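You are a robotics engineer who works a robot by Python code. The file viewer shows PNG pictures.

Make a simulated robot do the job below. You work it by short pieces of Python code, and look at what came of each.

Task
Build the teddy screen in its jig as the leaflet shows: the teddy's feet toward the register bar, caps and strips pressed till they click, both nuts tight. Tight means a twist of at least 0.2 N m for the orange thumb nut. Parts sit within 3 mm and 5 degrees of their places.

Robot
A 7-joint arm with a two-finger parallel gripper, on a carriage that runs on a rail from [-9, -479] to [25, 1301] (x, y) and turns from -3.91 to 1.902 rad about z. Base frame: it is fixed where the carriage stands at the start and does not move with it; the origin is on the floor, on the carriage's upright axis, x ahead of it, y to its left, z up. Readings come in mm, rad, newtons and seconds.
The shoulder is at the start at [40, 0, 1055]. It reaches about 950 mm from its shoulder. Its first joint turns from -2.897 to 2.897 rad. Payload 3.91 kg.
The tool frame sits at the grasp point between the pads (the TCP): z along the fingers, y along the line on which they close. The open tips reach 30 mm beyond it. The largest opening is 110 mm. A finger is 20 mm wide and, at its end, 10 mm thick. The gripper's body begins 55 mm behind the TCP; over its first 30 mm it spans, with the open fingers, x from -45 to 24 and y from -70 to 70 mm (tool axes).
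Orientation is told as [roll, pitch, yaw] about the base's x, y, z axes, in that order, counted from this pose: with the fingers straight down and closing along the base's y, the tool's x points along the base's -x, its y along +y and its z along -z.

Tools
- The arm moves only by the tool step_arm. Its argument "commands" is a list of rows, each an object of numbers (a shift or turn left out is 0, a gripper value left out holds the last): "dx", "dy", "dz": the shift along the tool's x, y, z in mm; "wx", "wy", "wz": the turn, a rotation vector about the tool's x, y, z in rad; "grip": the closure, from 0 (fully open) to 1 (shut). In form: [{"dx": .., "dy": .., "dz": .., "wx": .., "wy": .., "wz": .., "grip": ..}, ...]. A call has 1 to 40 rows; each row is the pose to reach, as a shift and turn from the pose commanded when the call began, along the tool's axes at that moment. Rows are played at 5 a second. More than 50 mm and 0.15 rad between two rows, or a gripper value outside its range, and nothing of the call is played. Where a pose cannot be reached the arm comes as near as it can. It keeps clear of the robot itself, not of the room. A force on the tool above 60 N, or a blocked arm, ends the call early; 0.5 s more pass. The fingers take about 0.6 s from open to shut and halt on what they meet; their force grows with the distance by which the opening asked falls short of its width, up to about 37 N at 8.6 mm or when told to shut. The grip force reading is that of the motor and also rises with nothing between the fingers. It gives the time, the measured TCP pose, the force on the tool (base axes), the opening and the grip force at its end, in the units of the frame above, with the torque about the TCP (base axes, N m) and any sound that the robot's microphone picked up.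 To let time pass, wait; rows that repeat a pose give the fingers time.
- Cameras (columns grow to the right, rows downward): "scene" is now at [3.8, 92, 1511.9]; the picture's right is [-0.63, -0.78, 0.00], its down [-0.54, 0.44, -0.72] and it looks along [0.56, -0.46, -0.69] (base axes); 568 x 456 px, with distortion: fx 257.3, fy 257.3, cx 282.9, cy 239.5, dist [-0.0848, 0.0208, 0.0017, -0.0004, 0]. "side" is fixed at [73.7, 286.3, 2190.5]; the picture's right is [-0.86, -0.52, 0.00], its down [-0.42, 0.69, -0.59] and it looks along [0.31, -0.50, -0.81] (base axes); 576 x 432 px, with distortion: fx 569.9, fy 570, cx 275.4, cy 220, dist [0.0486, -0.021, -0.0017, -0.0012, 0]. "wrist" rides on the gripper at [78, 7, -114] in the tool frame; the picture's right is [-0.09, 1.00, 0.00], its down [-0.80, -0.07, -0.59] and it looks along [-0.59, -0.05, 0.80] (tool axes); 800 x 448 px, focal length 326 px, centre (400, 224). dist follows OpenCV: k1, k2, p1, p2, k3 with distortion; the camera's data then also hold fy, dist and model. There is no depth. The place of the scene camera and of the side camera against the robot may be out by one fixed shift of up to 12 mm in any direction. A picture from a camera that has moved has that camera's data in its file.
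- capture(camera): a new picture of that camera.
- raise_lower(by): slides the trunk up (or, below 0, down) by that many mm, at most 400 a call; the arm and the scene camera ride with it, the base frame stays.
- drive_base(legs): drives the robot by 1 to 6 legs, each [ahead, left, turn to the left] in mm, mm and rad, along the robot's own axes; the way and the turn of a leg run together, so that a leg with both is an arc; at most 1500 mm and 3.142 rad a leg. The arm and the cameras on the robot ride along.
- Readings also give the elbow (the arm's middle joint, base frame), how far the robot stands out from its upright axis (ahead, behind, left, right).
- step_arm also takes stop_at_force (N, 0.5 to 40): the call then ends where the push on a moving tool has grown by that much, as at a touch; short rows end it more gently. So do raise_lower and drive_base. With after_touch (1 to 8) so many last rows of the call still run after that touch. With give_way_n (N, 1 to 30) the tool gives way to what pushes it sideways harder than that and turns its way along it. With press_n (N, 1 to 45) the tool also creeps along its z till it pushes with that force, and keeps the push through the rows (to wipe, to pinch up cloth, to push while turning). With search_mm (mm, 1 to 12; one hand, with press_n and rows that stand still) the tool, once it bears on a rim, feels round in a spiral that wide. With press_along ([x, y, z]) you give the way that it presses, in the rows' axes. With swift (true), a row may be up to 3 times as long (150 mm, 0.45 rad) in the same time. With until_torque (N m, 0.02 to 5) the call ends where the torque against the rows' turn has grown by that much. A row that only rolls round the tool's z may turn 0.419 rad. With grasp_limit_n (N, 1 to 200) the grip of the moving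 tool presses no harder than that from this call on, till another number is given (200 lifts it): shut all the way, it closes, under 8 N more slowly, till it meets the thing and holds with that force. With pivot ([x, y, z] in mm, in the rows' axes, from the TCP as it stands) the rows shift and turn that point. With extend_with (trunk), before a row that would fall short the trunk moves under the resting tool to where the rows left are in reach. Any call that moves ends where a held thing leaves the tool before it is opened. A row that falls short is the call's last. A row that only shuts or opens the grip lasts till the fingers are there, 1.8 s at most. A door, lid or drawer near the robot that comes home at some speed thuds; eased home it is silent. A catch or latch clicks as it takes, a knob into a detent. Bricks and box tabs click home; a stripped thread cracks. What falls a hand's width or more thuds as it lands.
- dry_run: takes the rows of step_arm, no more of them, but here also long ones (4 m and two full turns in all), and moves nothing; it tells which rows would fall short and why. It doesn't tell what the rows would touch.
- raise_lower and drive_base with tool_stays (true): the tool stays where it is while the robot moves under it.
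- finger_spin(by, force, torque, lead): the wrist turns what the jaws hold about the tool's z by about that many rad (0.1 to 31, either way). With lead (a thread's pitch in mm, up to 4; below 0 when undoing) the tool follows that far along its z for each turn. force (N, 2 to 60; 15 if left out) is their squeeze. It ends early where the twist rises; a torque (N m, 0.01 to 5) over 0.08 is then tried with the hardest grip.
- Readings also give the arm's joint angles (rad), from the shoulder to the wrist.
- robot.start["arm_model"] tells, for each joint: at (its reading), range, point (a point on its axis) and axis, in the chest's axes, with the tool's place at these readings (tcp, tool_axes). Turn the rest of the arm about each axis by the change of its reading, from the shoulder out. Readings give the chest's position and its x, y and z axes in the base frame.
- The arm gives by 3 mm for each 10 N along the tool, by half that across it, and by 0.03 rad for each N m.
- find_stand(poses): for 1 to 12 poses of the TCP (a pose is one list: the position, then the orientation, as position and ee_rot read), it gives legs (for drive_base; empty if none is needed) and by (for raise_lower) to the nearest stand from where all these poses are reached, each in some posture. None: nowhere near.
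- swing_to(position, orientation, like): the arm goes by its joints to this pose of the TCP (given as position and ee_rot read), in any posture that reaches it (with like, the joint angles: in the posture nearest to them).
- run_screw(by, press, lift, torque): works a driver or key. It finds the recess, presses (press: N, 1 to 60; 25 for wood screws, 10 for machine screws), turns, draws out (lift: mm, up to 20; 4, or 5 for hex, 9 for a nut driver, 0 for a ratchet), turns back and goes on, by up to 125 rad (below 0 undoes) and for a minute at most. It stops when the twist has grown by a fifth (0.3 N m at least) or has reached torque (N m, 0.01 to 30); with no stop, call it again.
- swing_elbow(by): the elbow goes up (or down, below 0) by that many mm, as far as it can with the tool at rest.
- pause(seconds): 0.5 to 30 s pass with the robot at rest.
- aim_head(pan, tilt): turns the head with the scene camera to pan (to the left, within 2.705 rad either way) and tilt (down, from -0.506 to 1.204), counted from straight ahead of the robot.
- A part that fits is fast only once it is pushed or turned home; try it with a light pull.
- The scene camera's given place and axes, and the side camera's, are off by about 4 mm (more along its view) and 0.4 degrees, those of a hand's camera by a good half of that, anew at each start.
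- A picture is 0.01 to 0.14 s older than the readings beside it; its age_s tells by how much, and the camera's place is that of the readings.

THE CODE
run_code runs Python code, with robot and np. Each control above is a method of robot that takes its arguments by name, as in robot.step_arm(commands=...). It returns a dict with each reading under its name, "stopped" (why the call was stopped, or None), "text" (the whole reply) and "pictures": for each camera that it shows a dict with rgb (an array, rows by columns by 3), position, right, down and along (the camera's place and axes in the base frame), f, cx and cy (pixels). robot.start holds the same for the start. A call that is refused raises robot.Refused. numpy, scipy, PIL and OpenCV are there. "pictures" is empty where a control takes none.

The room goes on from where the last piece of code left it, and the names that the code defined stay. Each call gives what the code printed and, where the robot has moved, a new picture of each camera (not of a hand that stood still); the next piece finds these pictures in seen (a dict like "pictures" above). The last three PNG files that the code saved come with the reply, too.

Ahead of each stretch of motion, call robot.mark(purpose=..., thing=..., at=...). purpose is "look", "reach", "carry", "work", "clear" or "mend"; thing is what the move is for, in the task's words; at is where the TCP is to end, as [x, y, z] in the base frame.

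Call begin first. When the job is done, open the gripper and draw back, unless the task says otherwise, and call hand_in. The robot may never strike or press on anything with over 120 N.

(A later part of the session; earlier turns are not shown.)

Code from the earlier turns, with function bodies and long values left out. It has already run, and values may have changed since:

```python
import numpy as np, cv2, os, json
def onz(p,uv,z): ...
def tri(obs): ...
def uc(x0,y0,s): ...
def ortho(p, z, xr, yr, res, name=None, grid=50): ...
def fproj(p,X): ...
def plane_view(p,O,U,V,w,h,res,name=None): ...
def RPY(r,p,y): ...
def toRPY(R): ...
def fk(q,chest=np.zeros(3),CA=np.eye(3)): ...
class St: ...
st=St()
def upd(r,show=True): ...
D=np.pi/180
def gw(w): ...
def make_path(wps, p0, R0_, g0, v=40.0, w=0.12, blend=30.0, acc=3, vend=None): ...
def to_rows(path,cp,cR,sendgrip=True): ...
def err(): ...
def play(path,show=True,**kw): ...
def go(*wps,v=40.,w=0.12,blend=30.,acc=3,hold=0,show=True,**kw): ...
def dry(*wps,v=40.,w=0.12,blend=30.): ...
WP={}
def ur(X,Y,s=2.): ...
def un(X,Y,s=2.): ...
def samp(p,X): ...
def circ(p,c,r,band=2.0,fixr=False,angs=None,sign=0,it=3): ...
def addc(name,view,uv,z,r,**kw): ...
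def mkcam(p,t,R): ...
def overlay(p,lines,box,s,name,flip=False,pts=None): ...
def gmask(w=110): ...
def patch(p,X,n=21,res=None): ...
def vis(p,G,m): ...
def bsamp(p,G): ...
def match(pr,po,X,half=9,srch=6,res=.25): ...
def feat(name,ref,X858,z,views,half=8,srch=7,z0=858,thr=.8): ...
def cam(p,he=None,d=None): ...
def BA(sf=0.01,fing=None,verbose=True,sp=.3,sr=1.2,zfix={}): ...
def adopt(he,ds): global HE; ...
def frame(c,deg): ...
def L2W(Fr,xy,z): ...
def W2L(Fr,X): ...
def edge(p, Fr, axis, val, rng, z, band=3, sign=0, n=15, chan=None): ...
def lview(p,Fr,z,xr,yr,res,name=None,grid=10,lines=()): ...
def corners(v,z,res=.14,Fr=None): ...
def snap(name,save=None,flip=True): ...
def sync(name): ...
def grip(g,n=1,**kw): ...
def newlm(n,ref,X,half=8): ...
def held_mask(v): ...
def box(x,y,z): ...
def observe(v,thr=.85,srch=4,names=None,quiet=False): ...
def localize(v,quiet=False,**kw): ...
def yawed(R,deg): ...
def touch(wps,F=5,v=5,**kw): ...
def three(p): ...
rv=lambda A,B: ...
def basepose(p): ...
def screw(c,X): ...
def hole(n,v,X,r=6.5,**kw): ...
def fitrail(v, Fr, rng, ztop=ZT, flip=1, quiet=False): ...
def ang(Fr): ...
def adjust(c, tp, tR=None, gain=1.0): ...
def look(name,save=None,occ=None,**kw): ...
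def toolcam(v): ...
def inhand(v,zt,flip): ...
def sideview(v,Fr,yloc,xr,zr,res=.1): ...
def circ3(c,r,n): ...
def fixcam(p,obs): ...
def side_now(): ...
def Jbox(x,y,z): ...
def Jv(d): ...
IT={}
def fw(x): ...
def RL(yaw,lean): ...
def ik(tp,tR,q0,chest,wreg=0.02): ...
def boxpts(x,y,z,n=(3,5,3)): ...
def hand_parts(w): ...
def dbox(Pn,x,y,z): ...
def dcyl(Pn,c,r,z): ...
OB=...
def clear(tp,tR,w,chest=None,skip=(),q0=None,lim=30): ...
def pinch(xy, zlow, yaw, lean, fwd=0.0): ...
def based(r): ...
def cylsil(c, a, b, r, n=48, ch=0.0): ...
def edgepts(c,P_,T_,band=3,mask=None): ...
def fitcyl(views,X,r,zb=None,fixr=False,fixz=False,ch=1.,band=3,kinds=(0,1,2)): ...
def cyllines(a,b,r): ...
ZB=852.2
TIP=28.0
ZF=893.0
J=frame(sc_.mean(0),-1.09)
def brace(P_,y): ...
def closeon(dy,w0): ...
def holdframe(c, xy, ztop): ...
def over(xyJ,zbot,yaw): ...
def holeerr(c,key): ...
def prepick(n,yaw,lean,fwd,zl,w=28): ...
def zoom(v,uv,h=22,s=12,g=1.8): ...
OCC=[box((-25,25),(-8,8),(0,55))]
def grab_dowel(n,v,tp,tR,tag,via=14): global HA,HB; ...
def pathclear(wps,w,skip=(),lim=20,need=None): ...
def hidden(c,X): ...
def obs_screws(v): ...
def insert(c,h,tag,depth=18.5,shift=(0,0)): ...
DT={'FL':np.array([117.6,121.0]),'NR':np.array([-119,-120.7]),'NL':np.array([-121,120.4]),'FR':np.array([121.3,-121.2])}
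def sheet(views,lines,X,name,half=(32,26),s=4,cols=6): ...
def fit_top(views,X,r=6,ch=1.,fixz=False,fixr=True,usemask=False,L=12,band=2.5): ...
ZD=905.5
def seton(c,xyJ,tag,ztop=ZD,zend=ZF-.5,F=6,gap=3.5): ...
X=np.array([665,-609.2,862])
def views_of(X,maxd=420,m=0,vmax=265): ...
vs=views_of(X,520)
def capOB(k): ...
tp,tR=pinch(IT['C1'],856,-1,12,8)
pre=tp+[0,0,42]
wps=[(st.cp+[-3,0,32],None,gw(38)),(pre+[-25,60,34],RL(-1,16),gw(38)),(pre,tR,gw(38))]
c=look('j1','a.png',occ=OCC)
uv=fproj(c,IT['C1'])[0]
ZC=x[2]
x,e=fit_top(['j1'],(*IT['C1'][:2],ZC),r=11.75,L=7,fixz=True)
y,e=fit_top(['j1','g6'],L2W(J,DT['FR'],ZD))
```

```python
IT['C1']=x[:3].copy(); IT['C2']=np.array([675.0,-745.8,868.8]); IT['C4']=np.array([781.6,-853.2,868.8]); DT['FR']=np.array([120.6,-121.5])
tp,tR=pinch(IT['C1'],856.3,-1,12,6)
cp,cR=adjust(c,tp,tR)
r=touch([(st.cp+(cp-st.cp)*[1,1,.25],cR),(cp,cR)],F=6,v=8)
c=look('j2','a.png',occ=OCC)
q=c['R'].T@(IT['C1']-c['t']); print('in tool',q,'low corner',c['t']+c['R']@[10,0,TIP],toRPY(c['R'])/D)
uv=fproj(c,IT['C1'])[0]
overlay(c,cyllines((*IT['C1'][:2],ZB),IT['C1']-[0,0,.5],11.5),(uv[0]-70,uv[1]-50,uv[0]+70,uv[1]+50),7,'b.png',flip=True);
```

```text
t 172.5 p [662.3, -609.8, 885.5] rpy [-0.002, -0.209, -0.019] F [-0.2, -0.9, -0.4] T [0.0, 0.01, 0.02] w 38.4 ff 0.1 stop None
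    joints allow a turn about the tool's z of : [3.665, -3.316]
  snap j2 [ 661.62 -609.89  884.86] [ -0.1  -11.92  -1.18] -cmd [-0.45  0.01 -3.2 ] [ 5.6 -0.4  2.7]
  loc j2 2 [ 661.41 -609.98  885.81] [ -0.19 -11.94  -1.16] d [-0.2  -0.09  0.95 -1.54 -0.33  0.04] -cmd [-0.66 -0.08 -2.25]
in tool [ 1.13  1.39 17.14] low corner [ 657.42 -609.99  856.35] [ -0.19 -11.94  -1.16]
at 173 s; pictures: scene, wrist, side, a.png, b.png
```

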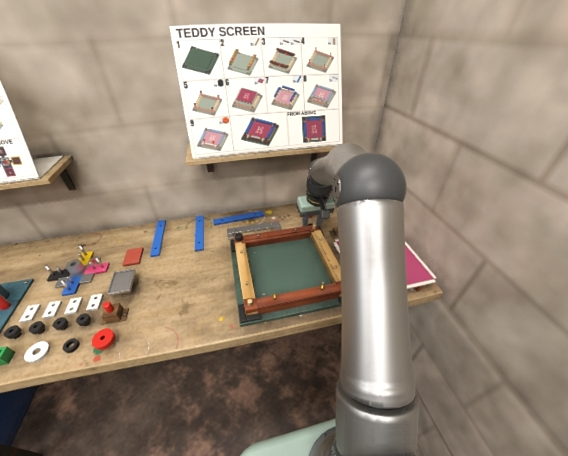

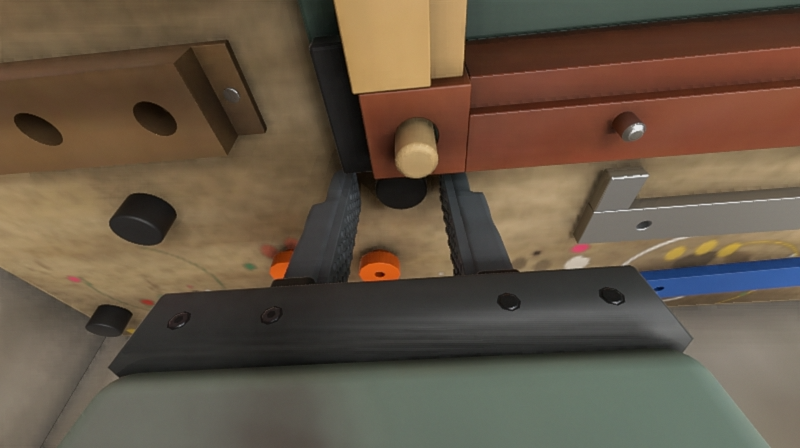

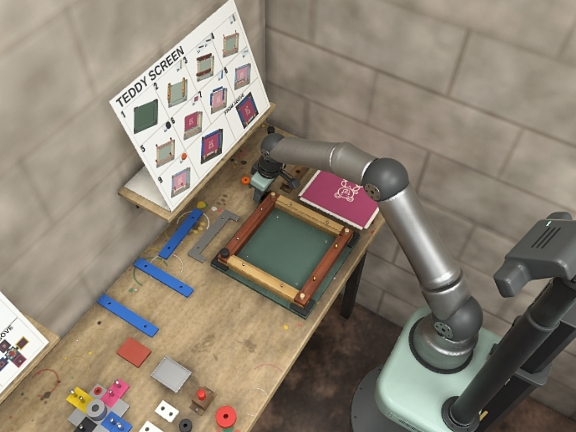

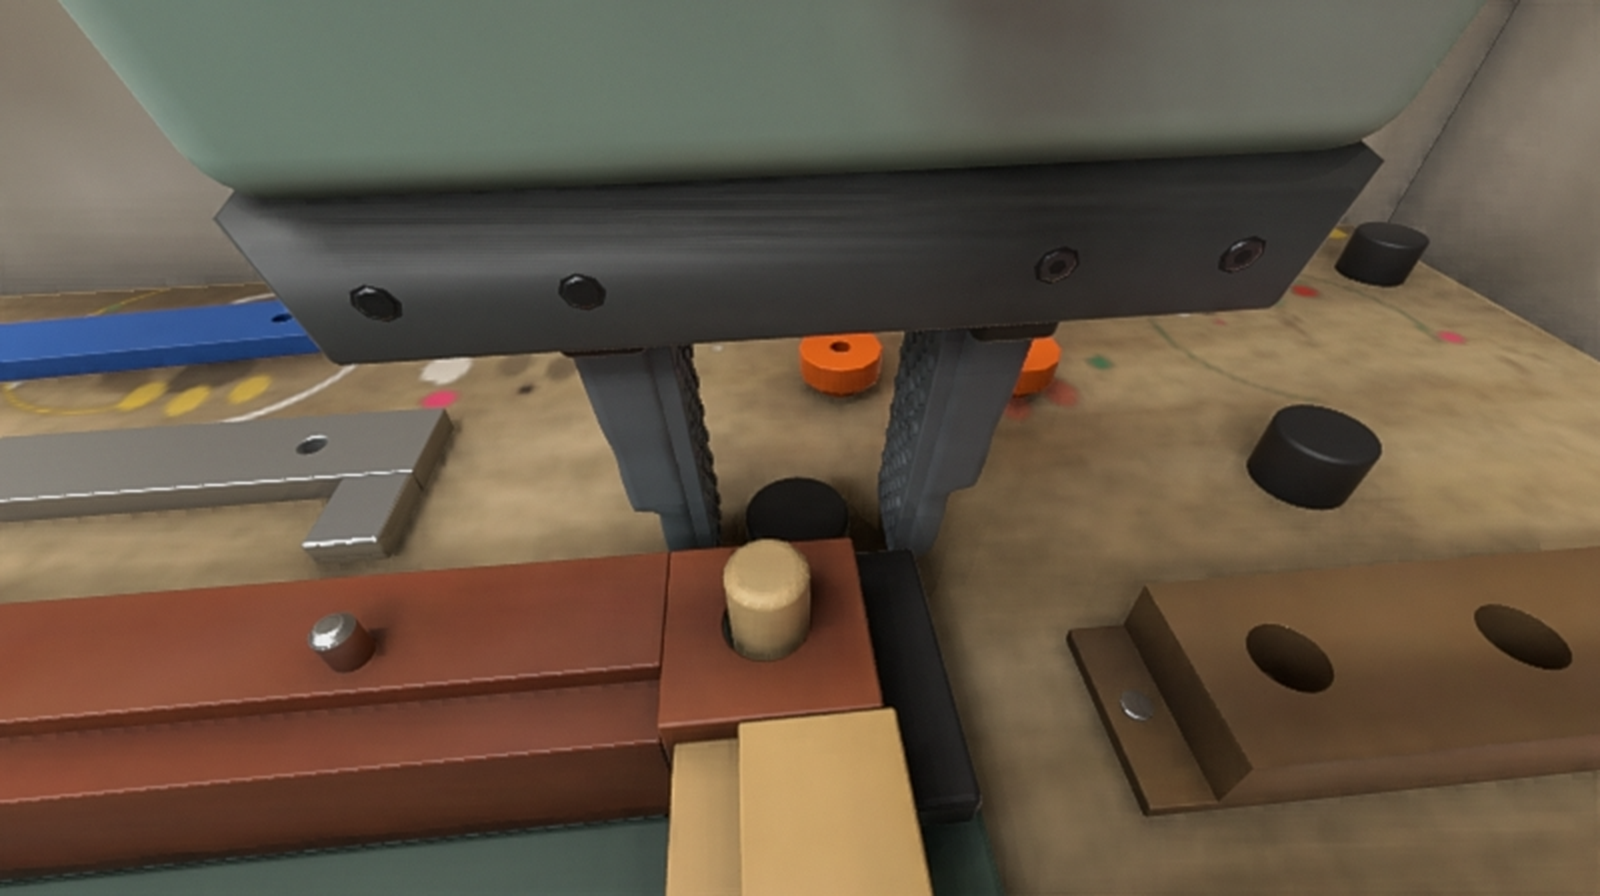

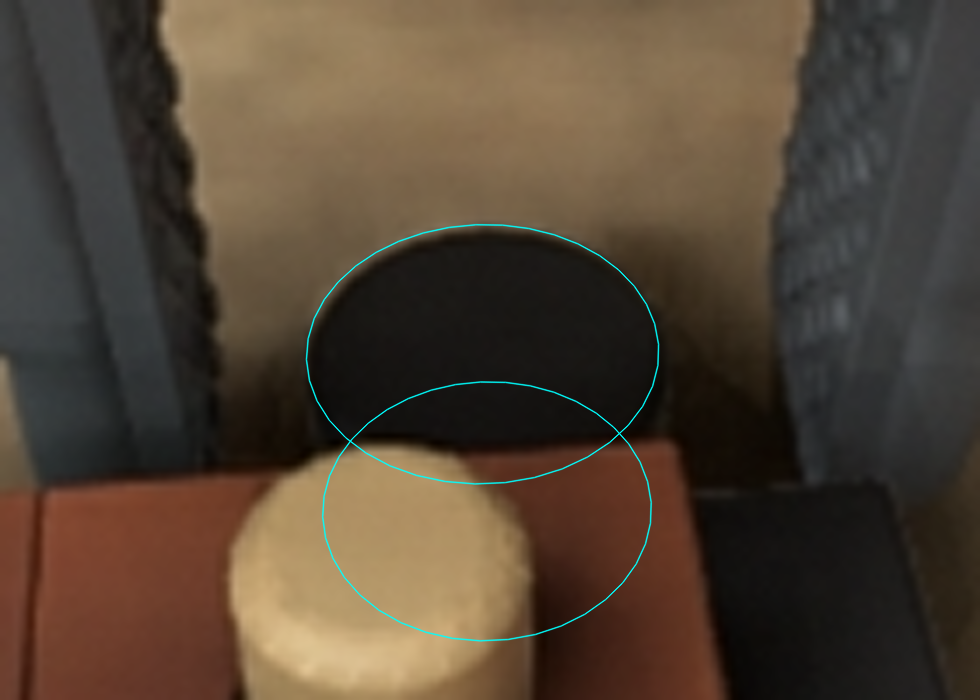

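```python
closeon(1.2,23.5)
c=look('j3',occ=OCC)
HB,HA=holdframe(c,IT['C1']-[.3,0,0],0); OB.pop('C1')
assert 21<st.r['gripper_width']<23.5
tp,tR=over(DT['NL'],ZD+14,12)
robot.mark(purpose='carry',thing='black cap',at=(tp-[0,0,25]).round(1).tolist())
wps=[(st.cp+[-2,0,78],None),(tp+[60,-55,12],RL(9,12)),(tp,tR)]
pathclear(wps,22)
go(*wps,blend=22)
c=look('j4','a.png',occ=OCC)
b=c['t']+c['R']@HB; print('cap bottom',W2L(J,b),b[2],c['R']@HA)
x,e=fit_top(['j4'],L2W(J,DT['NL'],ZD),fixz=True); print(W2L(J,x[:3]),e)
uv=fproj(c,b)[0]
overlay(c,cyllines(b,b+[0,0,16.1],11.6)+cyllines((x[0],x[1],ZF),x[:3]-[0,0,1],6),(uv[0]-70,uv[1]-70,uv[0]+70,uv[1]+50),7,'b.png',flip=True);
```

```text
t 174.0 p [662.6, -608.9, 886.7] rpy [-0.002, -0.209, -0.019] F [0.1, -0.5, 0.3] T [-0.01, 0.0, 0.01] w 22.6 ff 36.2 stop None
    mean force : [0.13, 0.2, -0.19]
    joints allow a turn about the tool's z of : [3.665, -3.316]
   meas-cmd [ 0.5  -0.19 -1.35] [0.0053, -0.0013, 0.0043] q [0.237, 0.684, 0.026, 1.386, 0.031, 0.867, -0.216] elbow [292.1, -536.2, 1224.6] chest [-9.7, -475.2, 955.7]
  snap j3 [ 662.18 -608.79  886.43] [ -0.06 -11.96  -1.14] -cmd [ 0.08 -0.08 -1.62] [ 6.2 -1.1  3.6]
  loc j3 3 [ 661.76 -608.82  887.04] [ -0.2  -11.97  -1.16] d [-0.42 -0.03  0.61 -2.43 -0.17 -0.88] -cmd [-0.34 -0.11 -1.01]
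bottom in tool [ 5.45  0.28 34.46] axis [-0.207, -0.003, -0.978]
clear: [(9, ('fing', 'blocks')), (10, ('fing', 'jig')), (16, ('fore', 'shelf')), (16, ('wrist', 'shelf')), (18, ('fing', 'frame')), (19, ('fing', 'bench')), (20, ('fing', 'dNL'))] q[-0.27, -0.06, 0.07, 2.26, -0.03, 0.73, 0.15] e0.0 reach383
t 177.3 p [378.6, -356.9, 954.1] rpy [0.002, -0.208, 0.21] F [-0.6, 0.2, 1.3] T [-0.04, 0.0, -0.01] w 22.6 ff 36.6 stop None
    joints allow a turn about the tool's z of : [2.793, -3.142]
   meas-cmd [-1.57 -0.66 -0.24] [0.0017, 0.0014, 0.001] q [-0.091, -0.066, 0.243, 2.269, -0.012, 0.731, 0.131] elbow [40.4, -467.2, 1337.9] chest [-9.7, -475.2, 955.7]
  snap j4 [ 378.15 -356.38  953.57] [  0.12 -11.84  12.09] -cmd [-2.02 -0.14 -0.77] [1.5 2.7 1.9]
  loc j4 1 [ 378.32 -356.25  953.73] [  0.09 -11.87  12.15] d [ 0.17  0.13  0.16 -0.37 -0.62  0.95] -cmd [-1.85 -0.01 -0.61]
cap bottom [-122.92  120.4 ] 918.8837347911312 [ 0. -0.  1.]
[-119.54  120.01] 0.04176199309782874
at 177 s; pictures: scene, wrist, side, a.png, b.png
```

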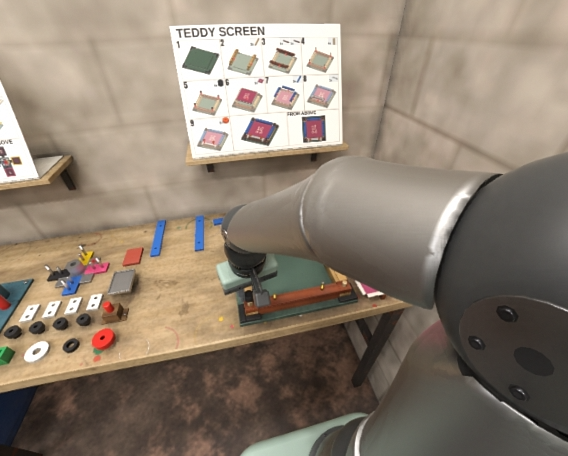

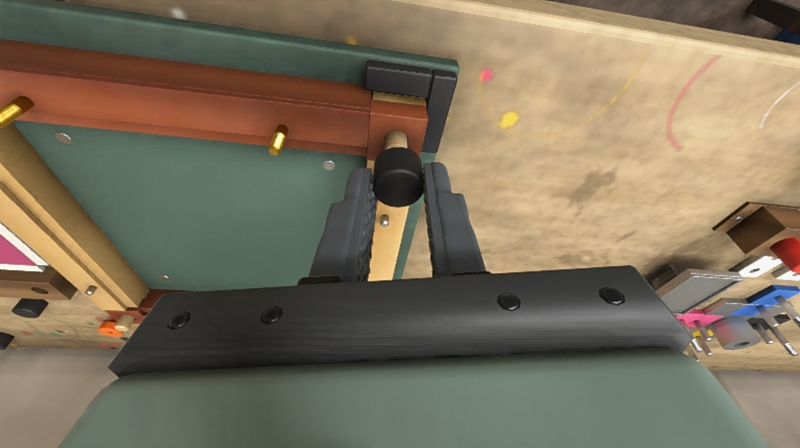

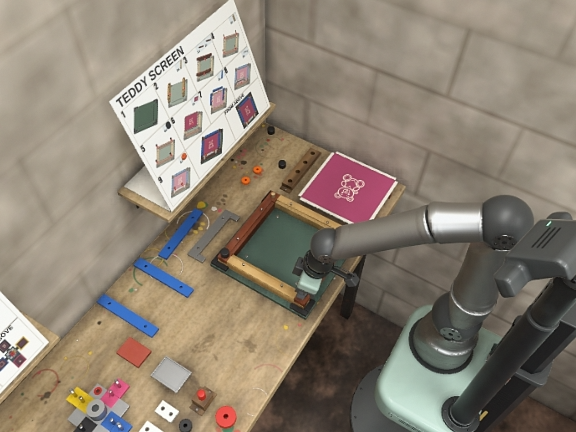

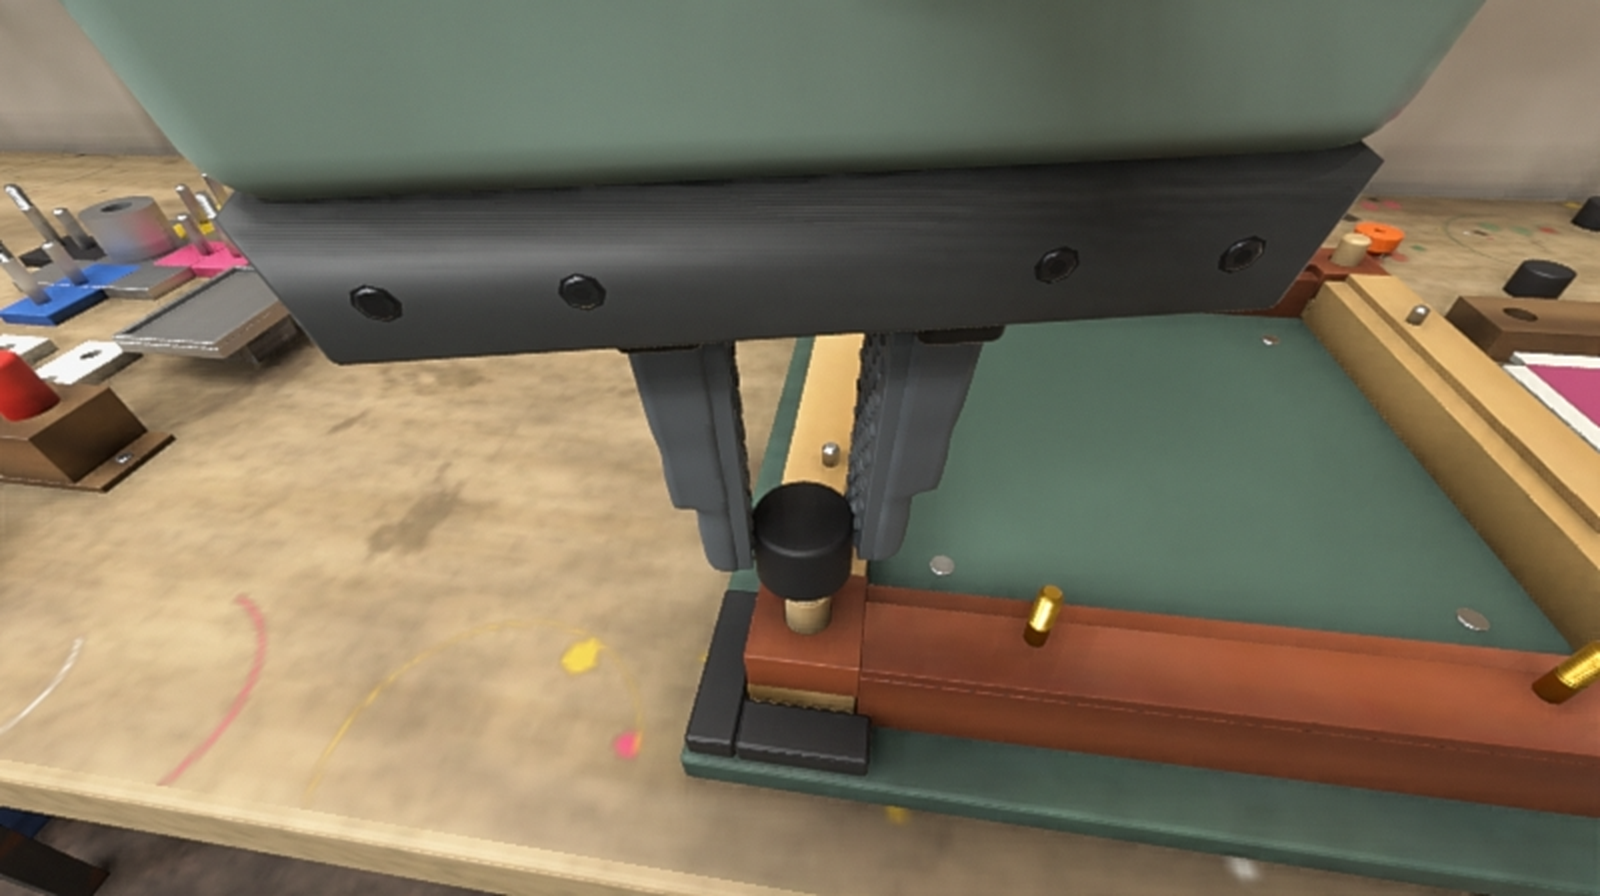

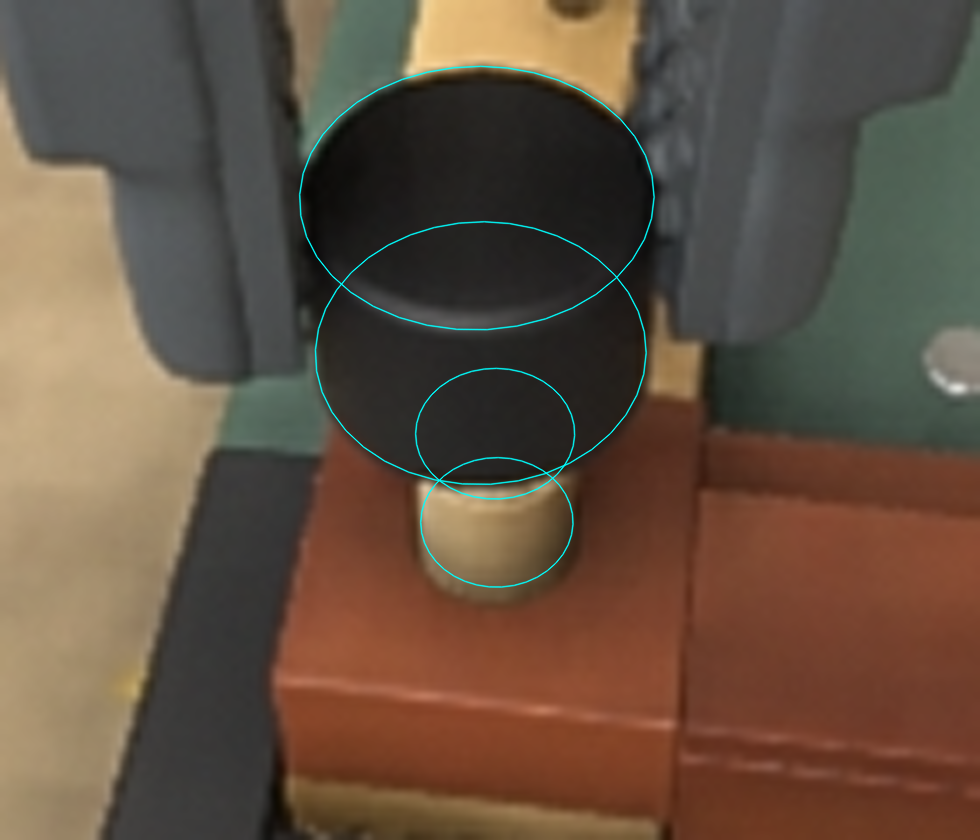

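```python
DT['NL']=np.array([-120.8,120.1])
def presscap(tag):
    robot.mark(purpose='work',thing='black cap',at=(st.p-[0,0,1.5]).round(1).tolist())
    p0=st.cp.copy()
    r=touch([(st.cp+[0,0,-10],None)],F=22,v=2.5)
    c=look(tag,'a.png',occ=OCC); b=c['t']+c['R']@HB; print('bottom',W2L(J,b),b[2],'HEARD',r.get('heard'))
    if r.get('heard'):
        r2=go((p0+[0,0,-.2],None),v=5,acc=1,hold=1)
    return r,c,b
def seton(c,xyJ,tag,ztop=ZD,zend=ZF-.5,F=6,gap=3.5):
    h=L2W(J,xyJ,ztop); b=c['t']+c['R']@HB; d=h-b; d[2]=ztop+gap-b[2]
    go((st.cp+d*[1,1,.4],None),(st.cp+d,None),v=8,blend=3,acc=2,show=False)
    c=look(tag+'a',occ=OCC); b=c['t']+c['R']@HB; print('hover',W2L(J,b),b[2],'aim',xyJ)
    e=(h-b)*[1,1,0]*.7
    r=touch([(st.cp+e+[0,0,-1.5],None),(st.cp+e+[0,0,zend-b[2]],None)],F=F,v=4)
    c=look(tag+'b','a.png',occ=OCC); b=c['t']+c['R']@HB; print('bottom',W2L(J,b),b[2]); return r,c,b
r,c,b=seton(c,DT['NL'],'j5')
if b[2]<897.5 and r['stopped']: r,c,b=presscap('j6')
```

```text
snap j5a [ 382.08 -358.22  944.44] [  0.12 -11.88  12.09] -cmd [-0.2  -1.64 -0.01] [1.6 2.  2.1]
  loc j5a 2 [ 382.15 -358.06  944.36] [  0.14 -11.88  12.12] d [ 0.07  0.16 -0.08  0.37  0.19  0.5 ] -cmd [-0.13 -1.48 -0.1 ]
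hover [-119.06  118.69] 909.5160965172867 aim [-120.8  120.1]
t 179.5 p [380.8, -356.7, 930.7] rpy [0.002, -0.21, 0.21] F [-1.7, 0.0, 6.0] T [-0.01, -0.01, -0.02] w 22.6 ff 36.5 stop None
    joints allow a turn about the tool's z of : [2.793, -3.142]
  snap j5b [ 380.77 -356.64  930.24] [  0.16 -12.02  12.03] -cmd [-0.32 -1.06  2.8 ] [ 2.8 -0.2  1.2]
  loc j5b 2 [ 380.93 -356.4   930.24] [  0.17 -12.03  12.09] d [ 0.16  0.24  0.    0.13 -0.11  1.05] -cmd [-0.15 -0.82  2.8 ]
bottom [-120.23  120.37] 895.4026926060717
at 180 s; pictures: scene, wrist, side, a.png
```

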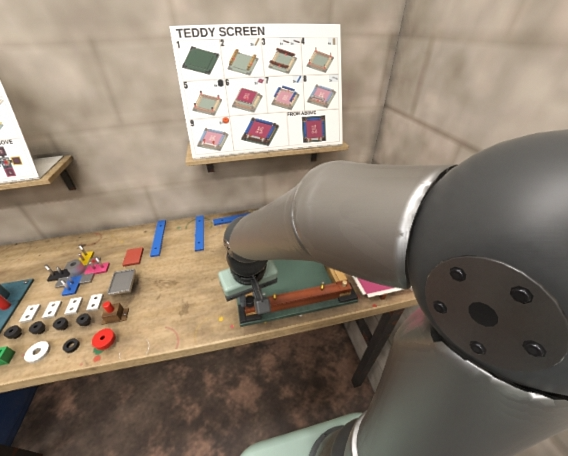

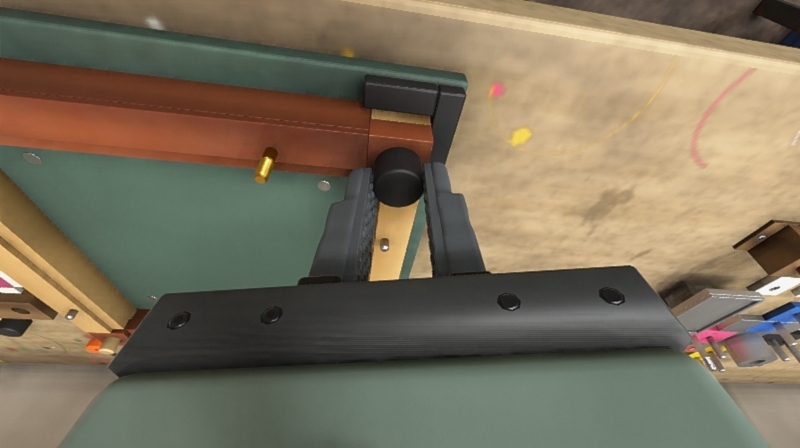

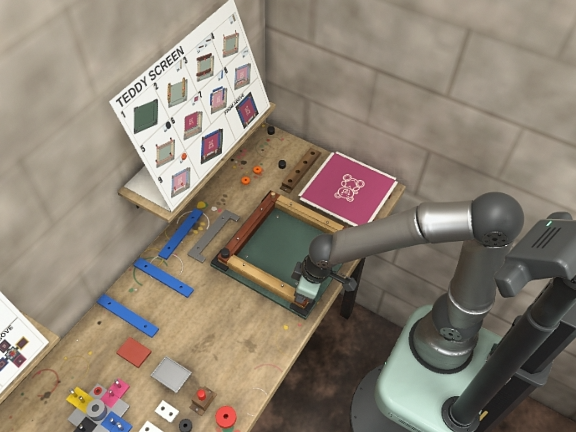

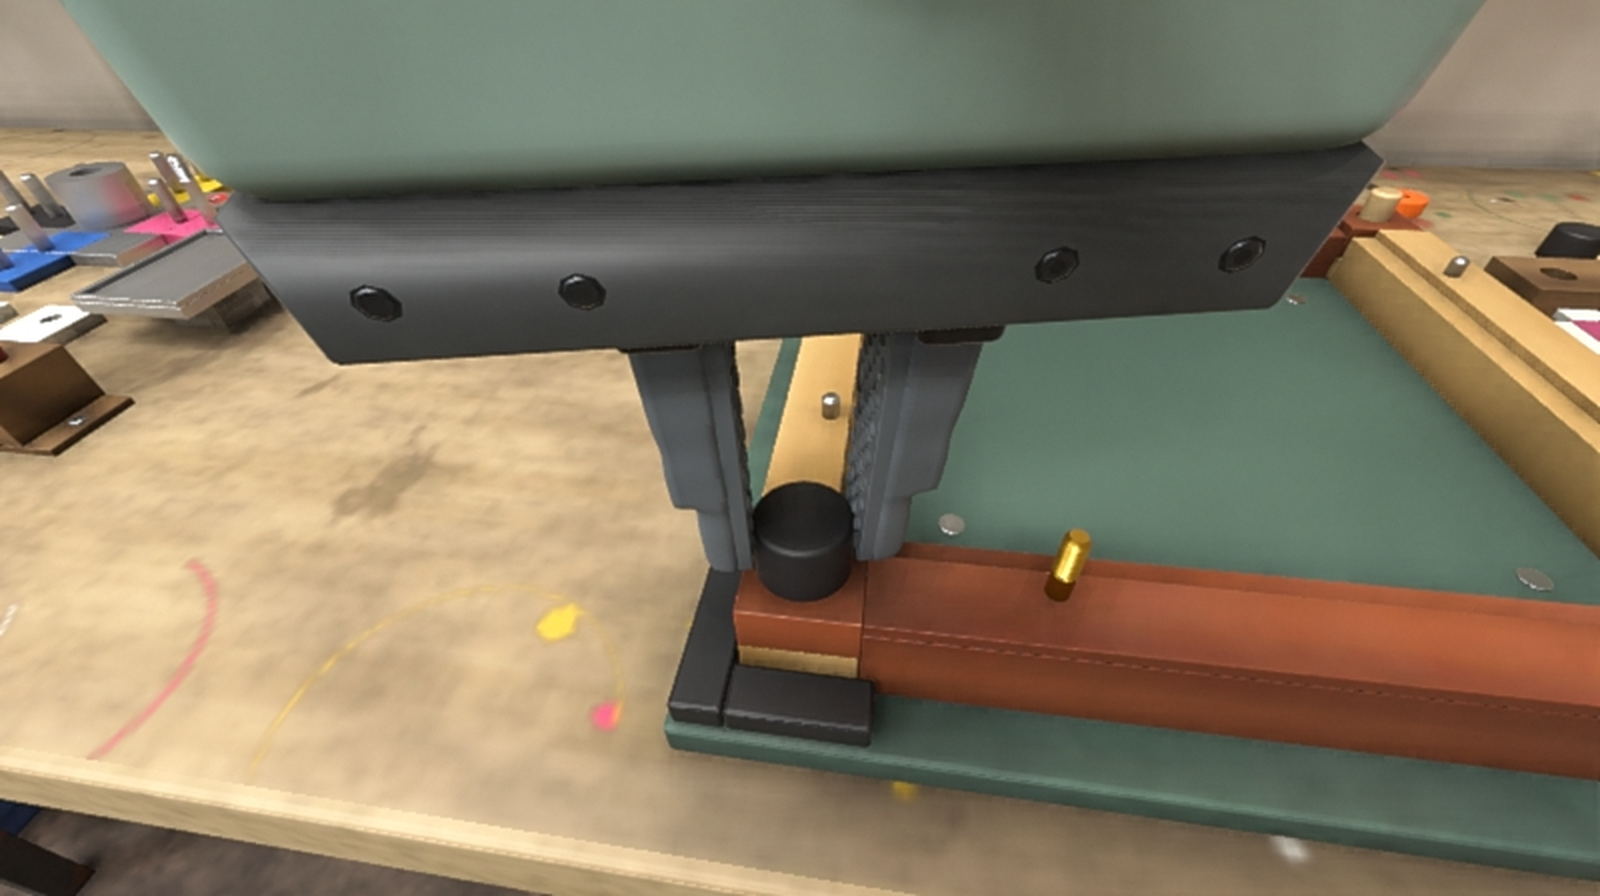

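```python
def presscap(c,tag):
    robot.mark(purpose='work',thing='black cap',at=(st.p-[0,0,1.5]).round(1).tolist())
    z0=c['t'][2]
    r=touch([(np.r_[st.cp[:2],z0-10],None)],F=22,v=2.5)
    c=look(tag,'a.png',occ=OCC); b=c['t']+c['R']@HB; print('bottom',W2L(J,b),b[2],'HEARD',r.get('heard'))
    if r.get('heard'):
        r2=go((np.r_[st.cp[:2],z0],None),v=5,acc=1,hold=1)
    return r,c,b
r,c,b=presscap(c,'j6')
```

```text
t 180.5 p [380.8, -357.3, 928.0] rpy [0.0, -0.215, 0.21] F [-1.9, -2.0, 19.8] T [-0.05, 0.01, -0.02] w 22.6 ff 36.4 stop None
    joints allow a turn about the tool's z of : [2.793, -3.142]
    heard : snap
  snap j6 [ 380.93 -357.21  928.19] [  0.05 -12.21  12.09] -cmd [-0.15 -1.64  7.95] [ 1.7 -3.9  1.7]
  loc j6 2 [ 381.09 -357.06  928.38] [  0.01 -12.24  12.14] d [ 0.16  0.15  0.19 -0.51 -0.69  0.77] -cmd [ 0.01 -1.49  8.14]
bottom [-119.9   119.64] 893.5459809729848 HEARD snap
t 181.4 p [381.0, -357.3, 928.2] rpy [0.0, -0.209, 0.211] F [-0.2, 0.2, -0.5] T [0.0, -0.09, -0.01] w 22.6 ff 36.5 stop None
    joints allow a turn about the tool's z of : [2.793, -3.142]
   meas-cmd [-0.08 -1.73 -2.04] [0.0, -0.0, 0.0016] q [-0.093, -0.021, 0.246, 2.302, -0.035, 0.651, 0.152] elbow [57.0, -465.8, 1337.4] chest [-9.6, -474.8, 954.1]
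at 181 s; pictures: scene, wrist, side, a.png
```

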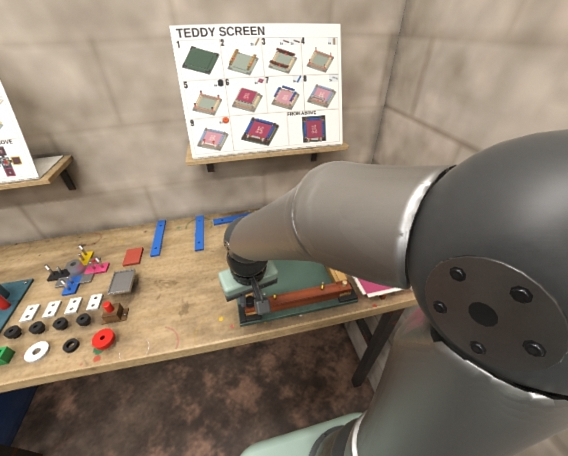

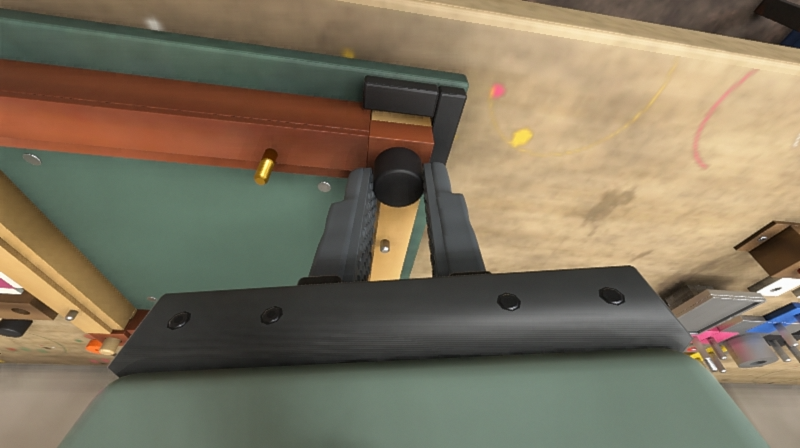

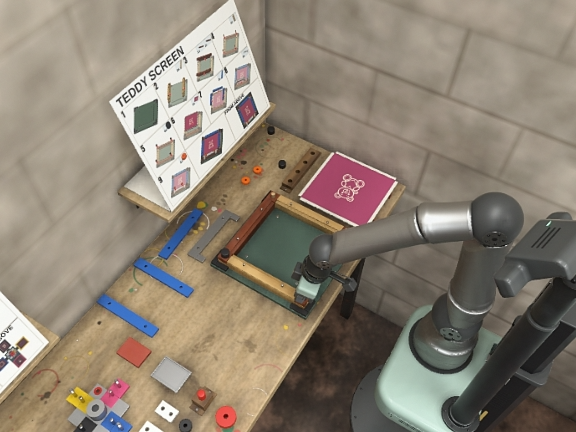

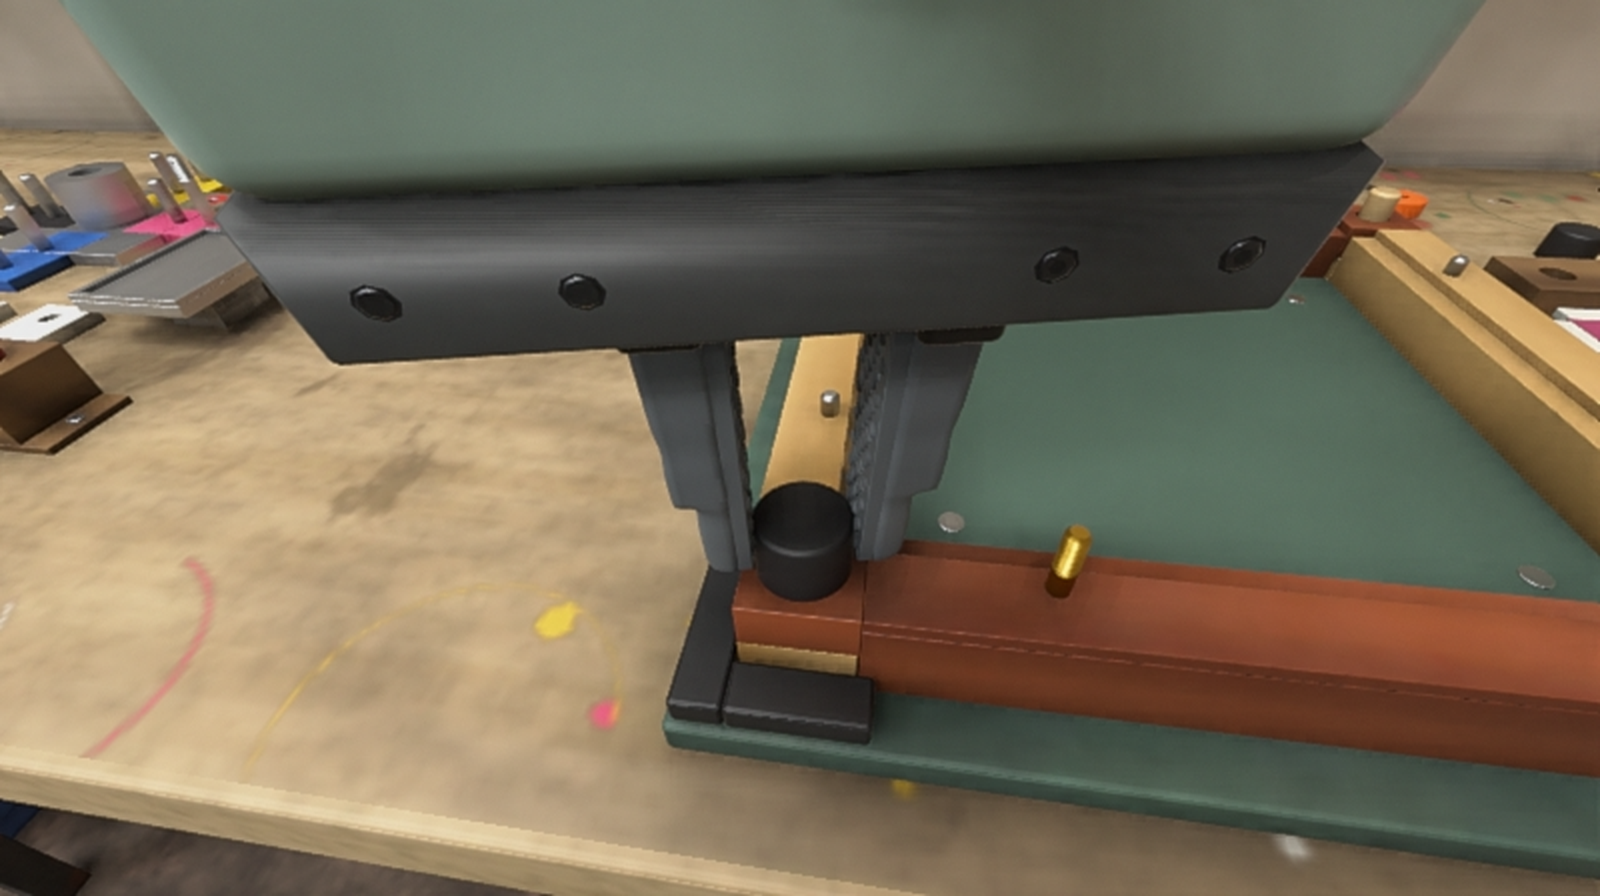

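```python
DT['NL']=np.array([-120.,120.]); capOB('NL')
tp,tR=pinch(IT['C2'],856.3,-15,18,6); pre=tp+[0,0,32]-tR[:,2]*6
print(clear(tp,tR,38,np.array(st.r['chest position']),skip=('C2',),q0=np.array(st.r['joint angles'])))
wps=[(st.cp+[0,0,40],None,gw(38)),(pre+[-70,70,36],RL(-12,18),gw(38)),(pre,tR,gw(38))]
robot.mark(purpose='clear',thing='black cap',at=(st.p+[0,0,40]).round(1).tolist())
play([(st.cp+[0,0,-.8],st.cR,gw(36))],show=False)
robot.mark(purpose='reach',thing='black cap',at=tp.round(1).tolist())
pathclear(wps,38)
go(*wps)
c=look('k1','a.png',occ=OCC)
x,e=fit_top(['k1'],IT['C2'],r=11.75,L=14,fixz=True); print(x,e)
y,e=fitcyl(['k1'],IT['C2'],11.75,fixr=True,ch=.3); print(y,e)
uv=fproj(c,IT['C2'])[0]
overlay(c,cyllines((*x[:2],ZB),x[:3]-[0,0,.5],11.6),(uv[0]-70,uv[1]-50,uv[0]+70,uv[1]+50),7,'b.png',flip=True);
```

```text
([(4, 'fing', 'bench'), (25, 'fing', 'rack')], 'q[0.53, 0.77, 0.2, 1.25, -0.13, 0.82, -0.07] e0.0 reach644')
clear: [(7, ('fing', 'dNL')), (19, ('fing', 'frame'))] q[0.51, 0.73, 0.17, 1.22, -0.09, 0.89, -0.09] e0.0 reach651
t 185.7 p [669.4, -743.2, 921.8] rpy [0.009, -0.315, -0.26] F [0.5, 0.5, 1.0] T [0.0, 0.01, 0.02] w 38.3 ff 0.0 stop None
    joints allow a turn about the tool's z of : [3.665, -3.316]
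   meas-cmd [ 1.16  0.79 -1.93] [0.0081, -0.003, 0.0046] q [0.37, 0.73, -0.073, 1.218, 0.138, 0.888, -0.229] elbow [293.6, -581.8, 1211.3] chest [-9.6, -474.7, 954.3]
  snap k1 [ 669.34 -742.28  921.49] [  0.54 -18.05 -14.89] -cmd [ 1.1   1.71 -2.24] [ 8.4 -3.1  4.8]
  loc k1 3 [ 669.4  -741.97  921.53] [  0.55 -18.04 -14.89] d [0.06 0.31 0.04 0.19 0.19 0.02] -cmd [ 1.16  2.02 -2.2 ]
[ 675.01 -745.46  868.8    11.75] 0.01879644054030294
[ 674.44 -745.24  868.68   11.75] 0.0067574637121220315
at 186 s; pictures: scene, wrist, side, a.png, b.png
```

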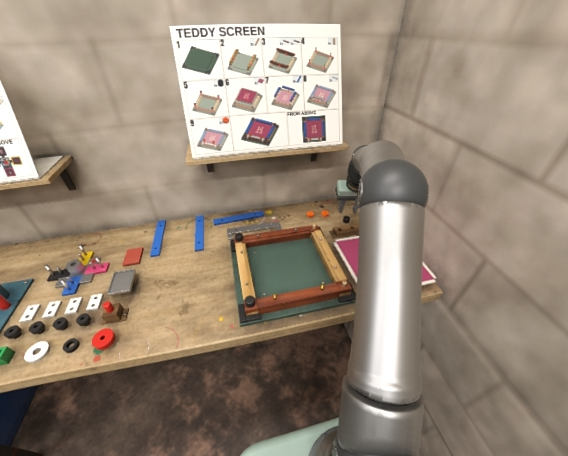

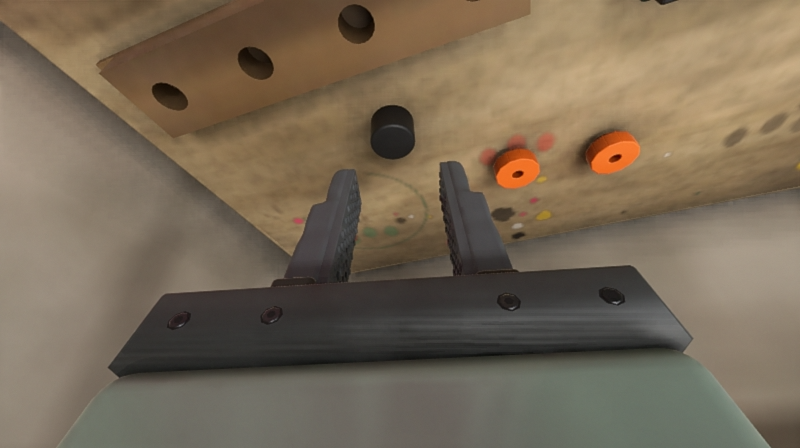

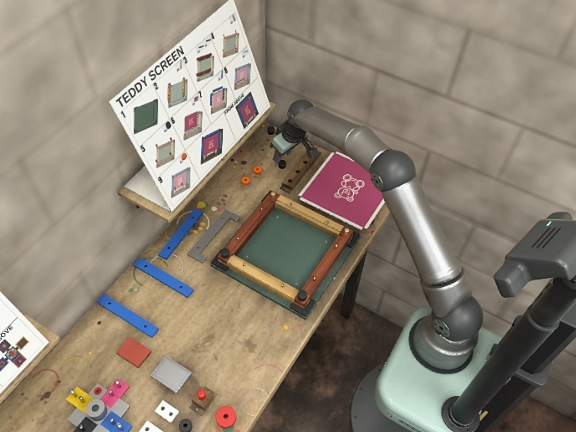

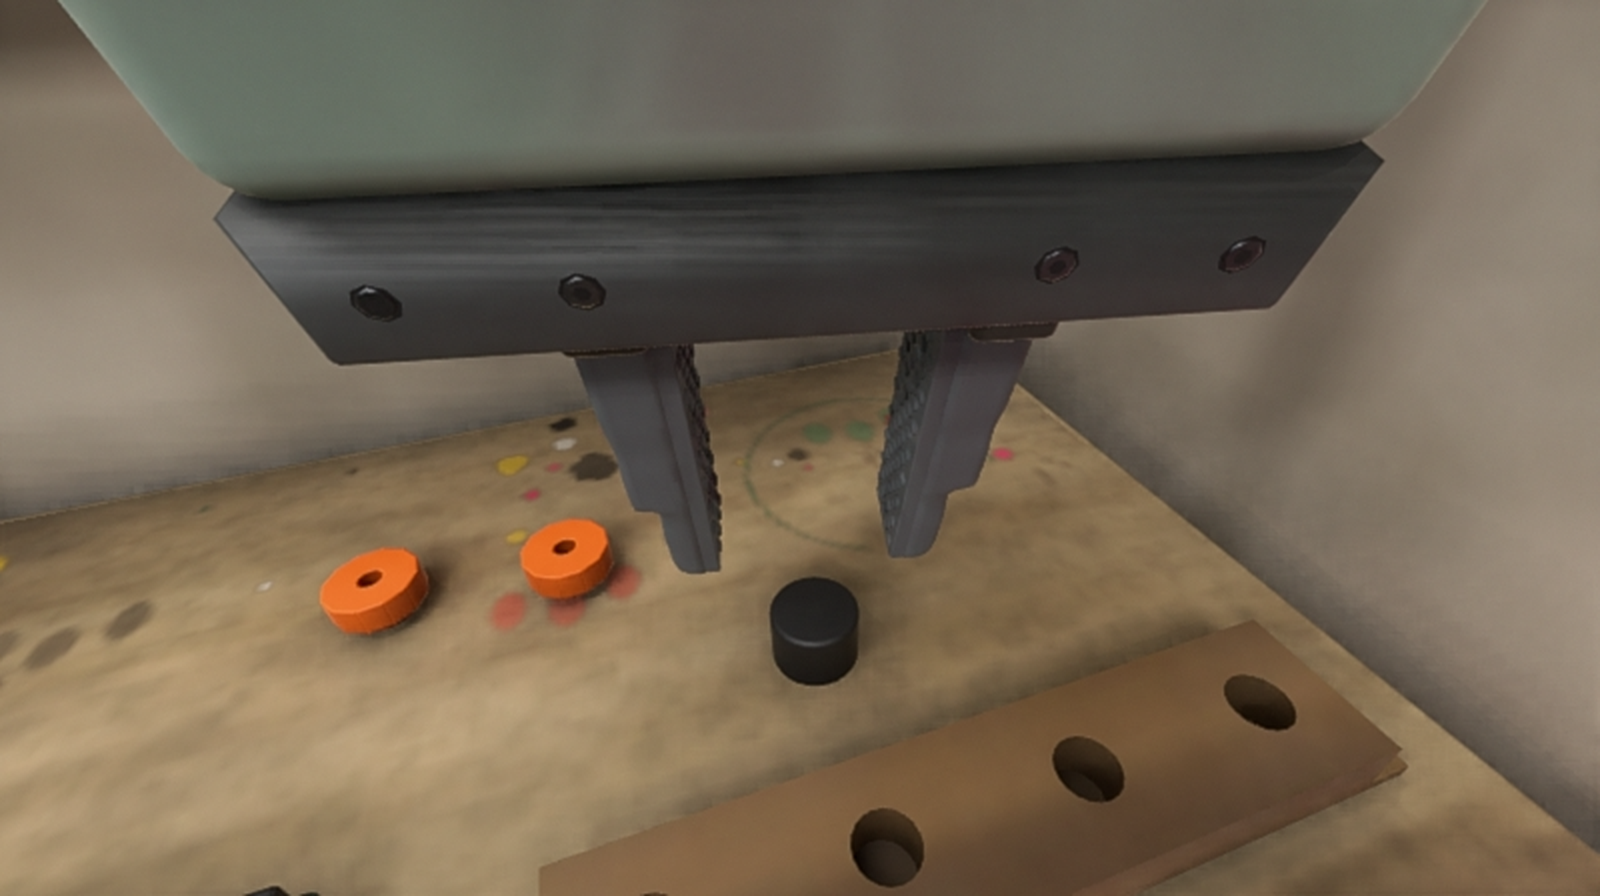

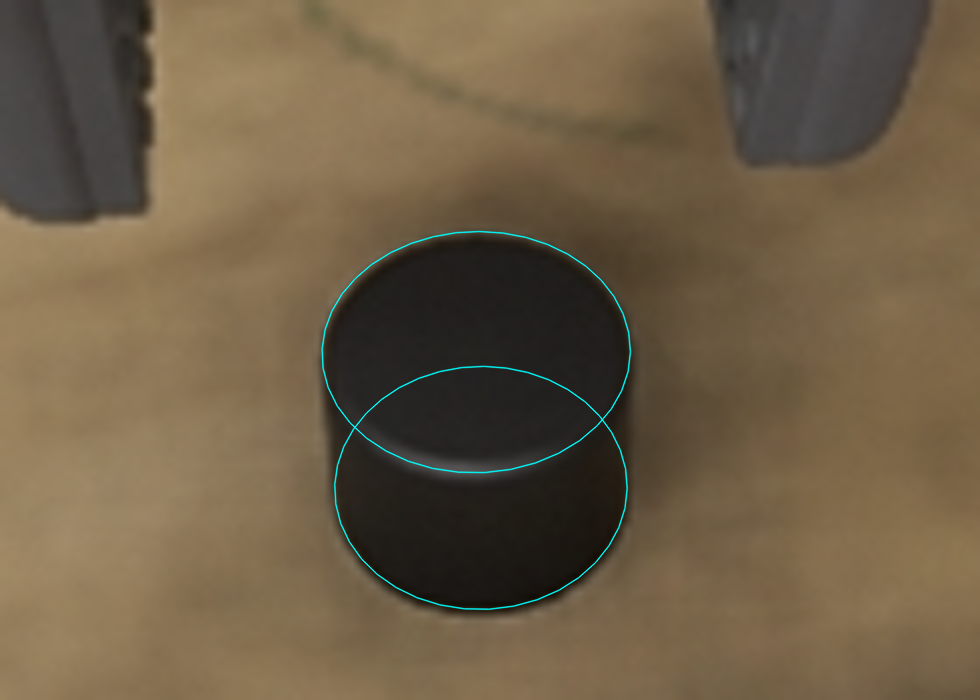

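```python
IT['C2']=np.array([674.7,-745.35,868.8])
def pickcap(c,n,yaw,lean,fwd,zl,tag):
    tp,tR=pinch(IT[n],zl,yaw,lean,fwd); cp,cR=adjust(c,tp,tR)
    go((st.cp+(cp-st.cp)*[.8,.8,.45],cR),(cp,cR),v=20,blend=10,acc=2,show=False)
    c=look(tag+'a',occ=OCC)
    x,e=fit_top([tag+'a'],IT[n],r=11.75,L=14,fixz=True); y,e2=fitcyl([tag+'a'],IT[n],11.75,fixr=True,ch=.3); X=(x[:3]+y[:3]+IT[n])/3
    q=c['R'].T@(X-c['t']); print(x,y,'in tool',q,'low',c['t']+c['R']@[10,0,TIP],'F',st.r['ft_force'])
    assert abs(q[1])<3.5 and np.linalg.norm(x[:2]-IT[n][:2])<2.5
    closeon(q[1],23.5); c=look(tag+'b',occ=OCC); assert 21<st.r['gripper_width']<23.5
    OB.pop(n); return c,X
c,X=pickcap(c,'C2',-15,18,6,856.3,'k2')
HB,HA=holdframe(c,X,0)
tp,tR=over(DT['NR'],ZD+18,-15)
robot.mark(purpose='carry',thing='black cap',at=(tp-[0,0,30]).round(1).tolist())
wps=[(st.cp+[-8,3,66],None),(tp+[70,-35,8],None),(tp,tR)]
pathclear(wps,22)
go(*wps,blend=22)
c=look('k3','a.png',occ=OCC)
b=c['t']+c['R']@HB; print('cap bottom',W2L(J,b),b[2],c['R']@HA)
x,e=fit_top(['k3'],L2W(J,DT['NR'],ZD),fixz=True); print(W2L(J,x[:3]),e)
uv=fproj(c,b)[0]
overlay(c,cyllines(b,b+[0,0,16.1],11.6)+cyllines((x[0],x[1],ZF),x[:3]-[0,0,1],6),(uv[0]-70,uv[1]-70,uv[0]+70,uv[1]+50),7,'b.png',flip=True);
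```

```text
snap k2a [ 669.49 -744.65  886.49] [  0.02 -18.1  -15.23] -cmd [ 0.92  1.4  -1.73] [ 8.5 -4.8  1. ]
  loc k2a 3 [ 669.68 -744.03  886.74] [  0.03 -18.08 -15.24] d [ 0.19  0.61  0.25  0.31  0.32 -0.04] -cmd [ 1.1   2.01 -1.48]
[ 674.97 -745.52  868.8    11.75] [ 674.49 -745.34  868.29   11.75] in tool [ 0.66 -0.01 18.84] low [ 668.9  -743.8   857.02] F [0.7, -0.1, 0.3]
t 188.5 p [670.2, -745.2, 887.0] rpy [0.0, -0.316, -0.266] F [-0.4, -0.2, 0.7] T [0.0, 0.01, 0.0] w 22.5 ff 36.1 stop None
    mean force : [0.15, 0.19, -0.09]
    joints allow a turn about the tool's z of : [3.665, -3.316]
   meas-cmd [ 1.63  0.85 -1.22] [0.0081, -0.0047, 0.0006] q [0.368, 0.764, -0.077, 1.258, 0.136, 0.813, -0.227] elbow [300.1, -581.4, 1202.2] chest [-9.6, -474.8, 954.3]
  snap k2b [ 669.46 -744.68  886.49] [  0.02 -18.1  -15.23] -cmd [ 0.89  1.37 -1.73] [ 8.5 -4.8  1. ]
  loc k2b 3 [ 669.62 -744.18  886.65] [  0.03 -18.08 -15.24] d [ 0.16  0.5   0.16  0.23  0.45 -0.12] -cmd [ 1.04  1.87 -1.57]
bottom in tool [ 5.7   0.15 34.38] axis [-0.31, 0.0, -0.951]
clear: [(18, ('fing', 'bench'))] q[0.27, -0.13, -0.08, 2.33, 0.03, 0.62, -0.11] e0.0 reach361
t 191.5 p [373.1, -598.0, 958.5] rpy [0.006, -0.315, -0.259] F [-0.5, -0.8, 0.3] T [0.0, 0.02, 0.01] w 22.5 ff 36.0 stop None
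    joints allow a turn about the tool's z of : [3.316, -2.967]
   meas-cmd [-1.2  -2.4   0.55] [0.0056, -0.001, 0.0047] q [0.271, -0.127, -0.086, 2.335, 0.045, 0.621, -0.131] elbow [19.6, -478.3, 1334.7] chest [-9.6, -474.8, 954.3]
  snap k3 [ 373.2  -597.05  957.69] [  0.34 -18.03 -14.85] -cmd [-1.09 -1.45 -0.26] [ 5.7 -0.6  4.4]
  loc k3 5 [ 373.9  -597.06  957.65] [  0.35 -18.04 -14.87] d [ 0.7  -0.01 -0.03  0.03 -0.34 -0.25] -cmd [-0.39 -1.46 -0.29]
cap bottom [-119.33 -121.95] 923.2043159875486 [-0.   -0.01  1.  ]
[-119.3  -120.66] 0.11767218705570576
at 191 s; pictures: scene, wrist, side, a.png, b.png
```

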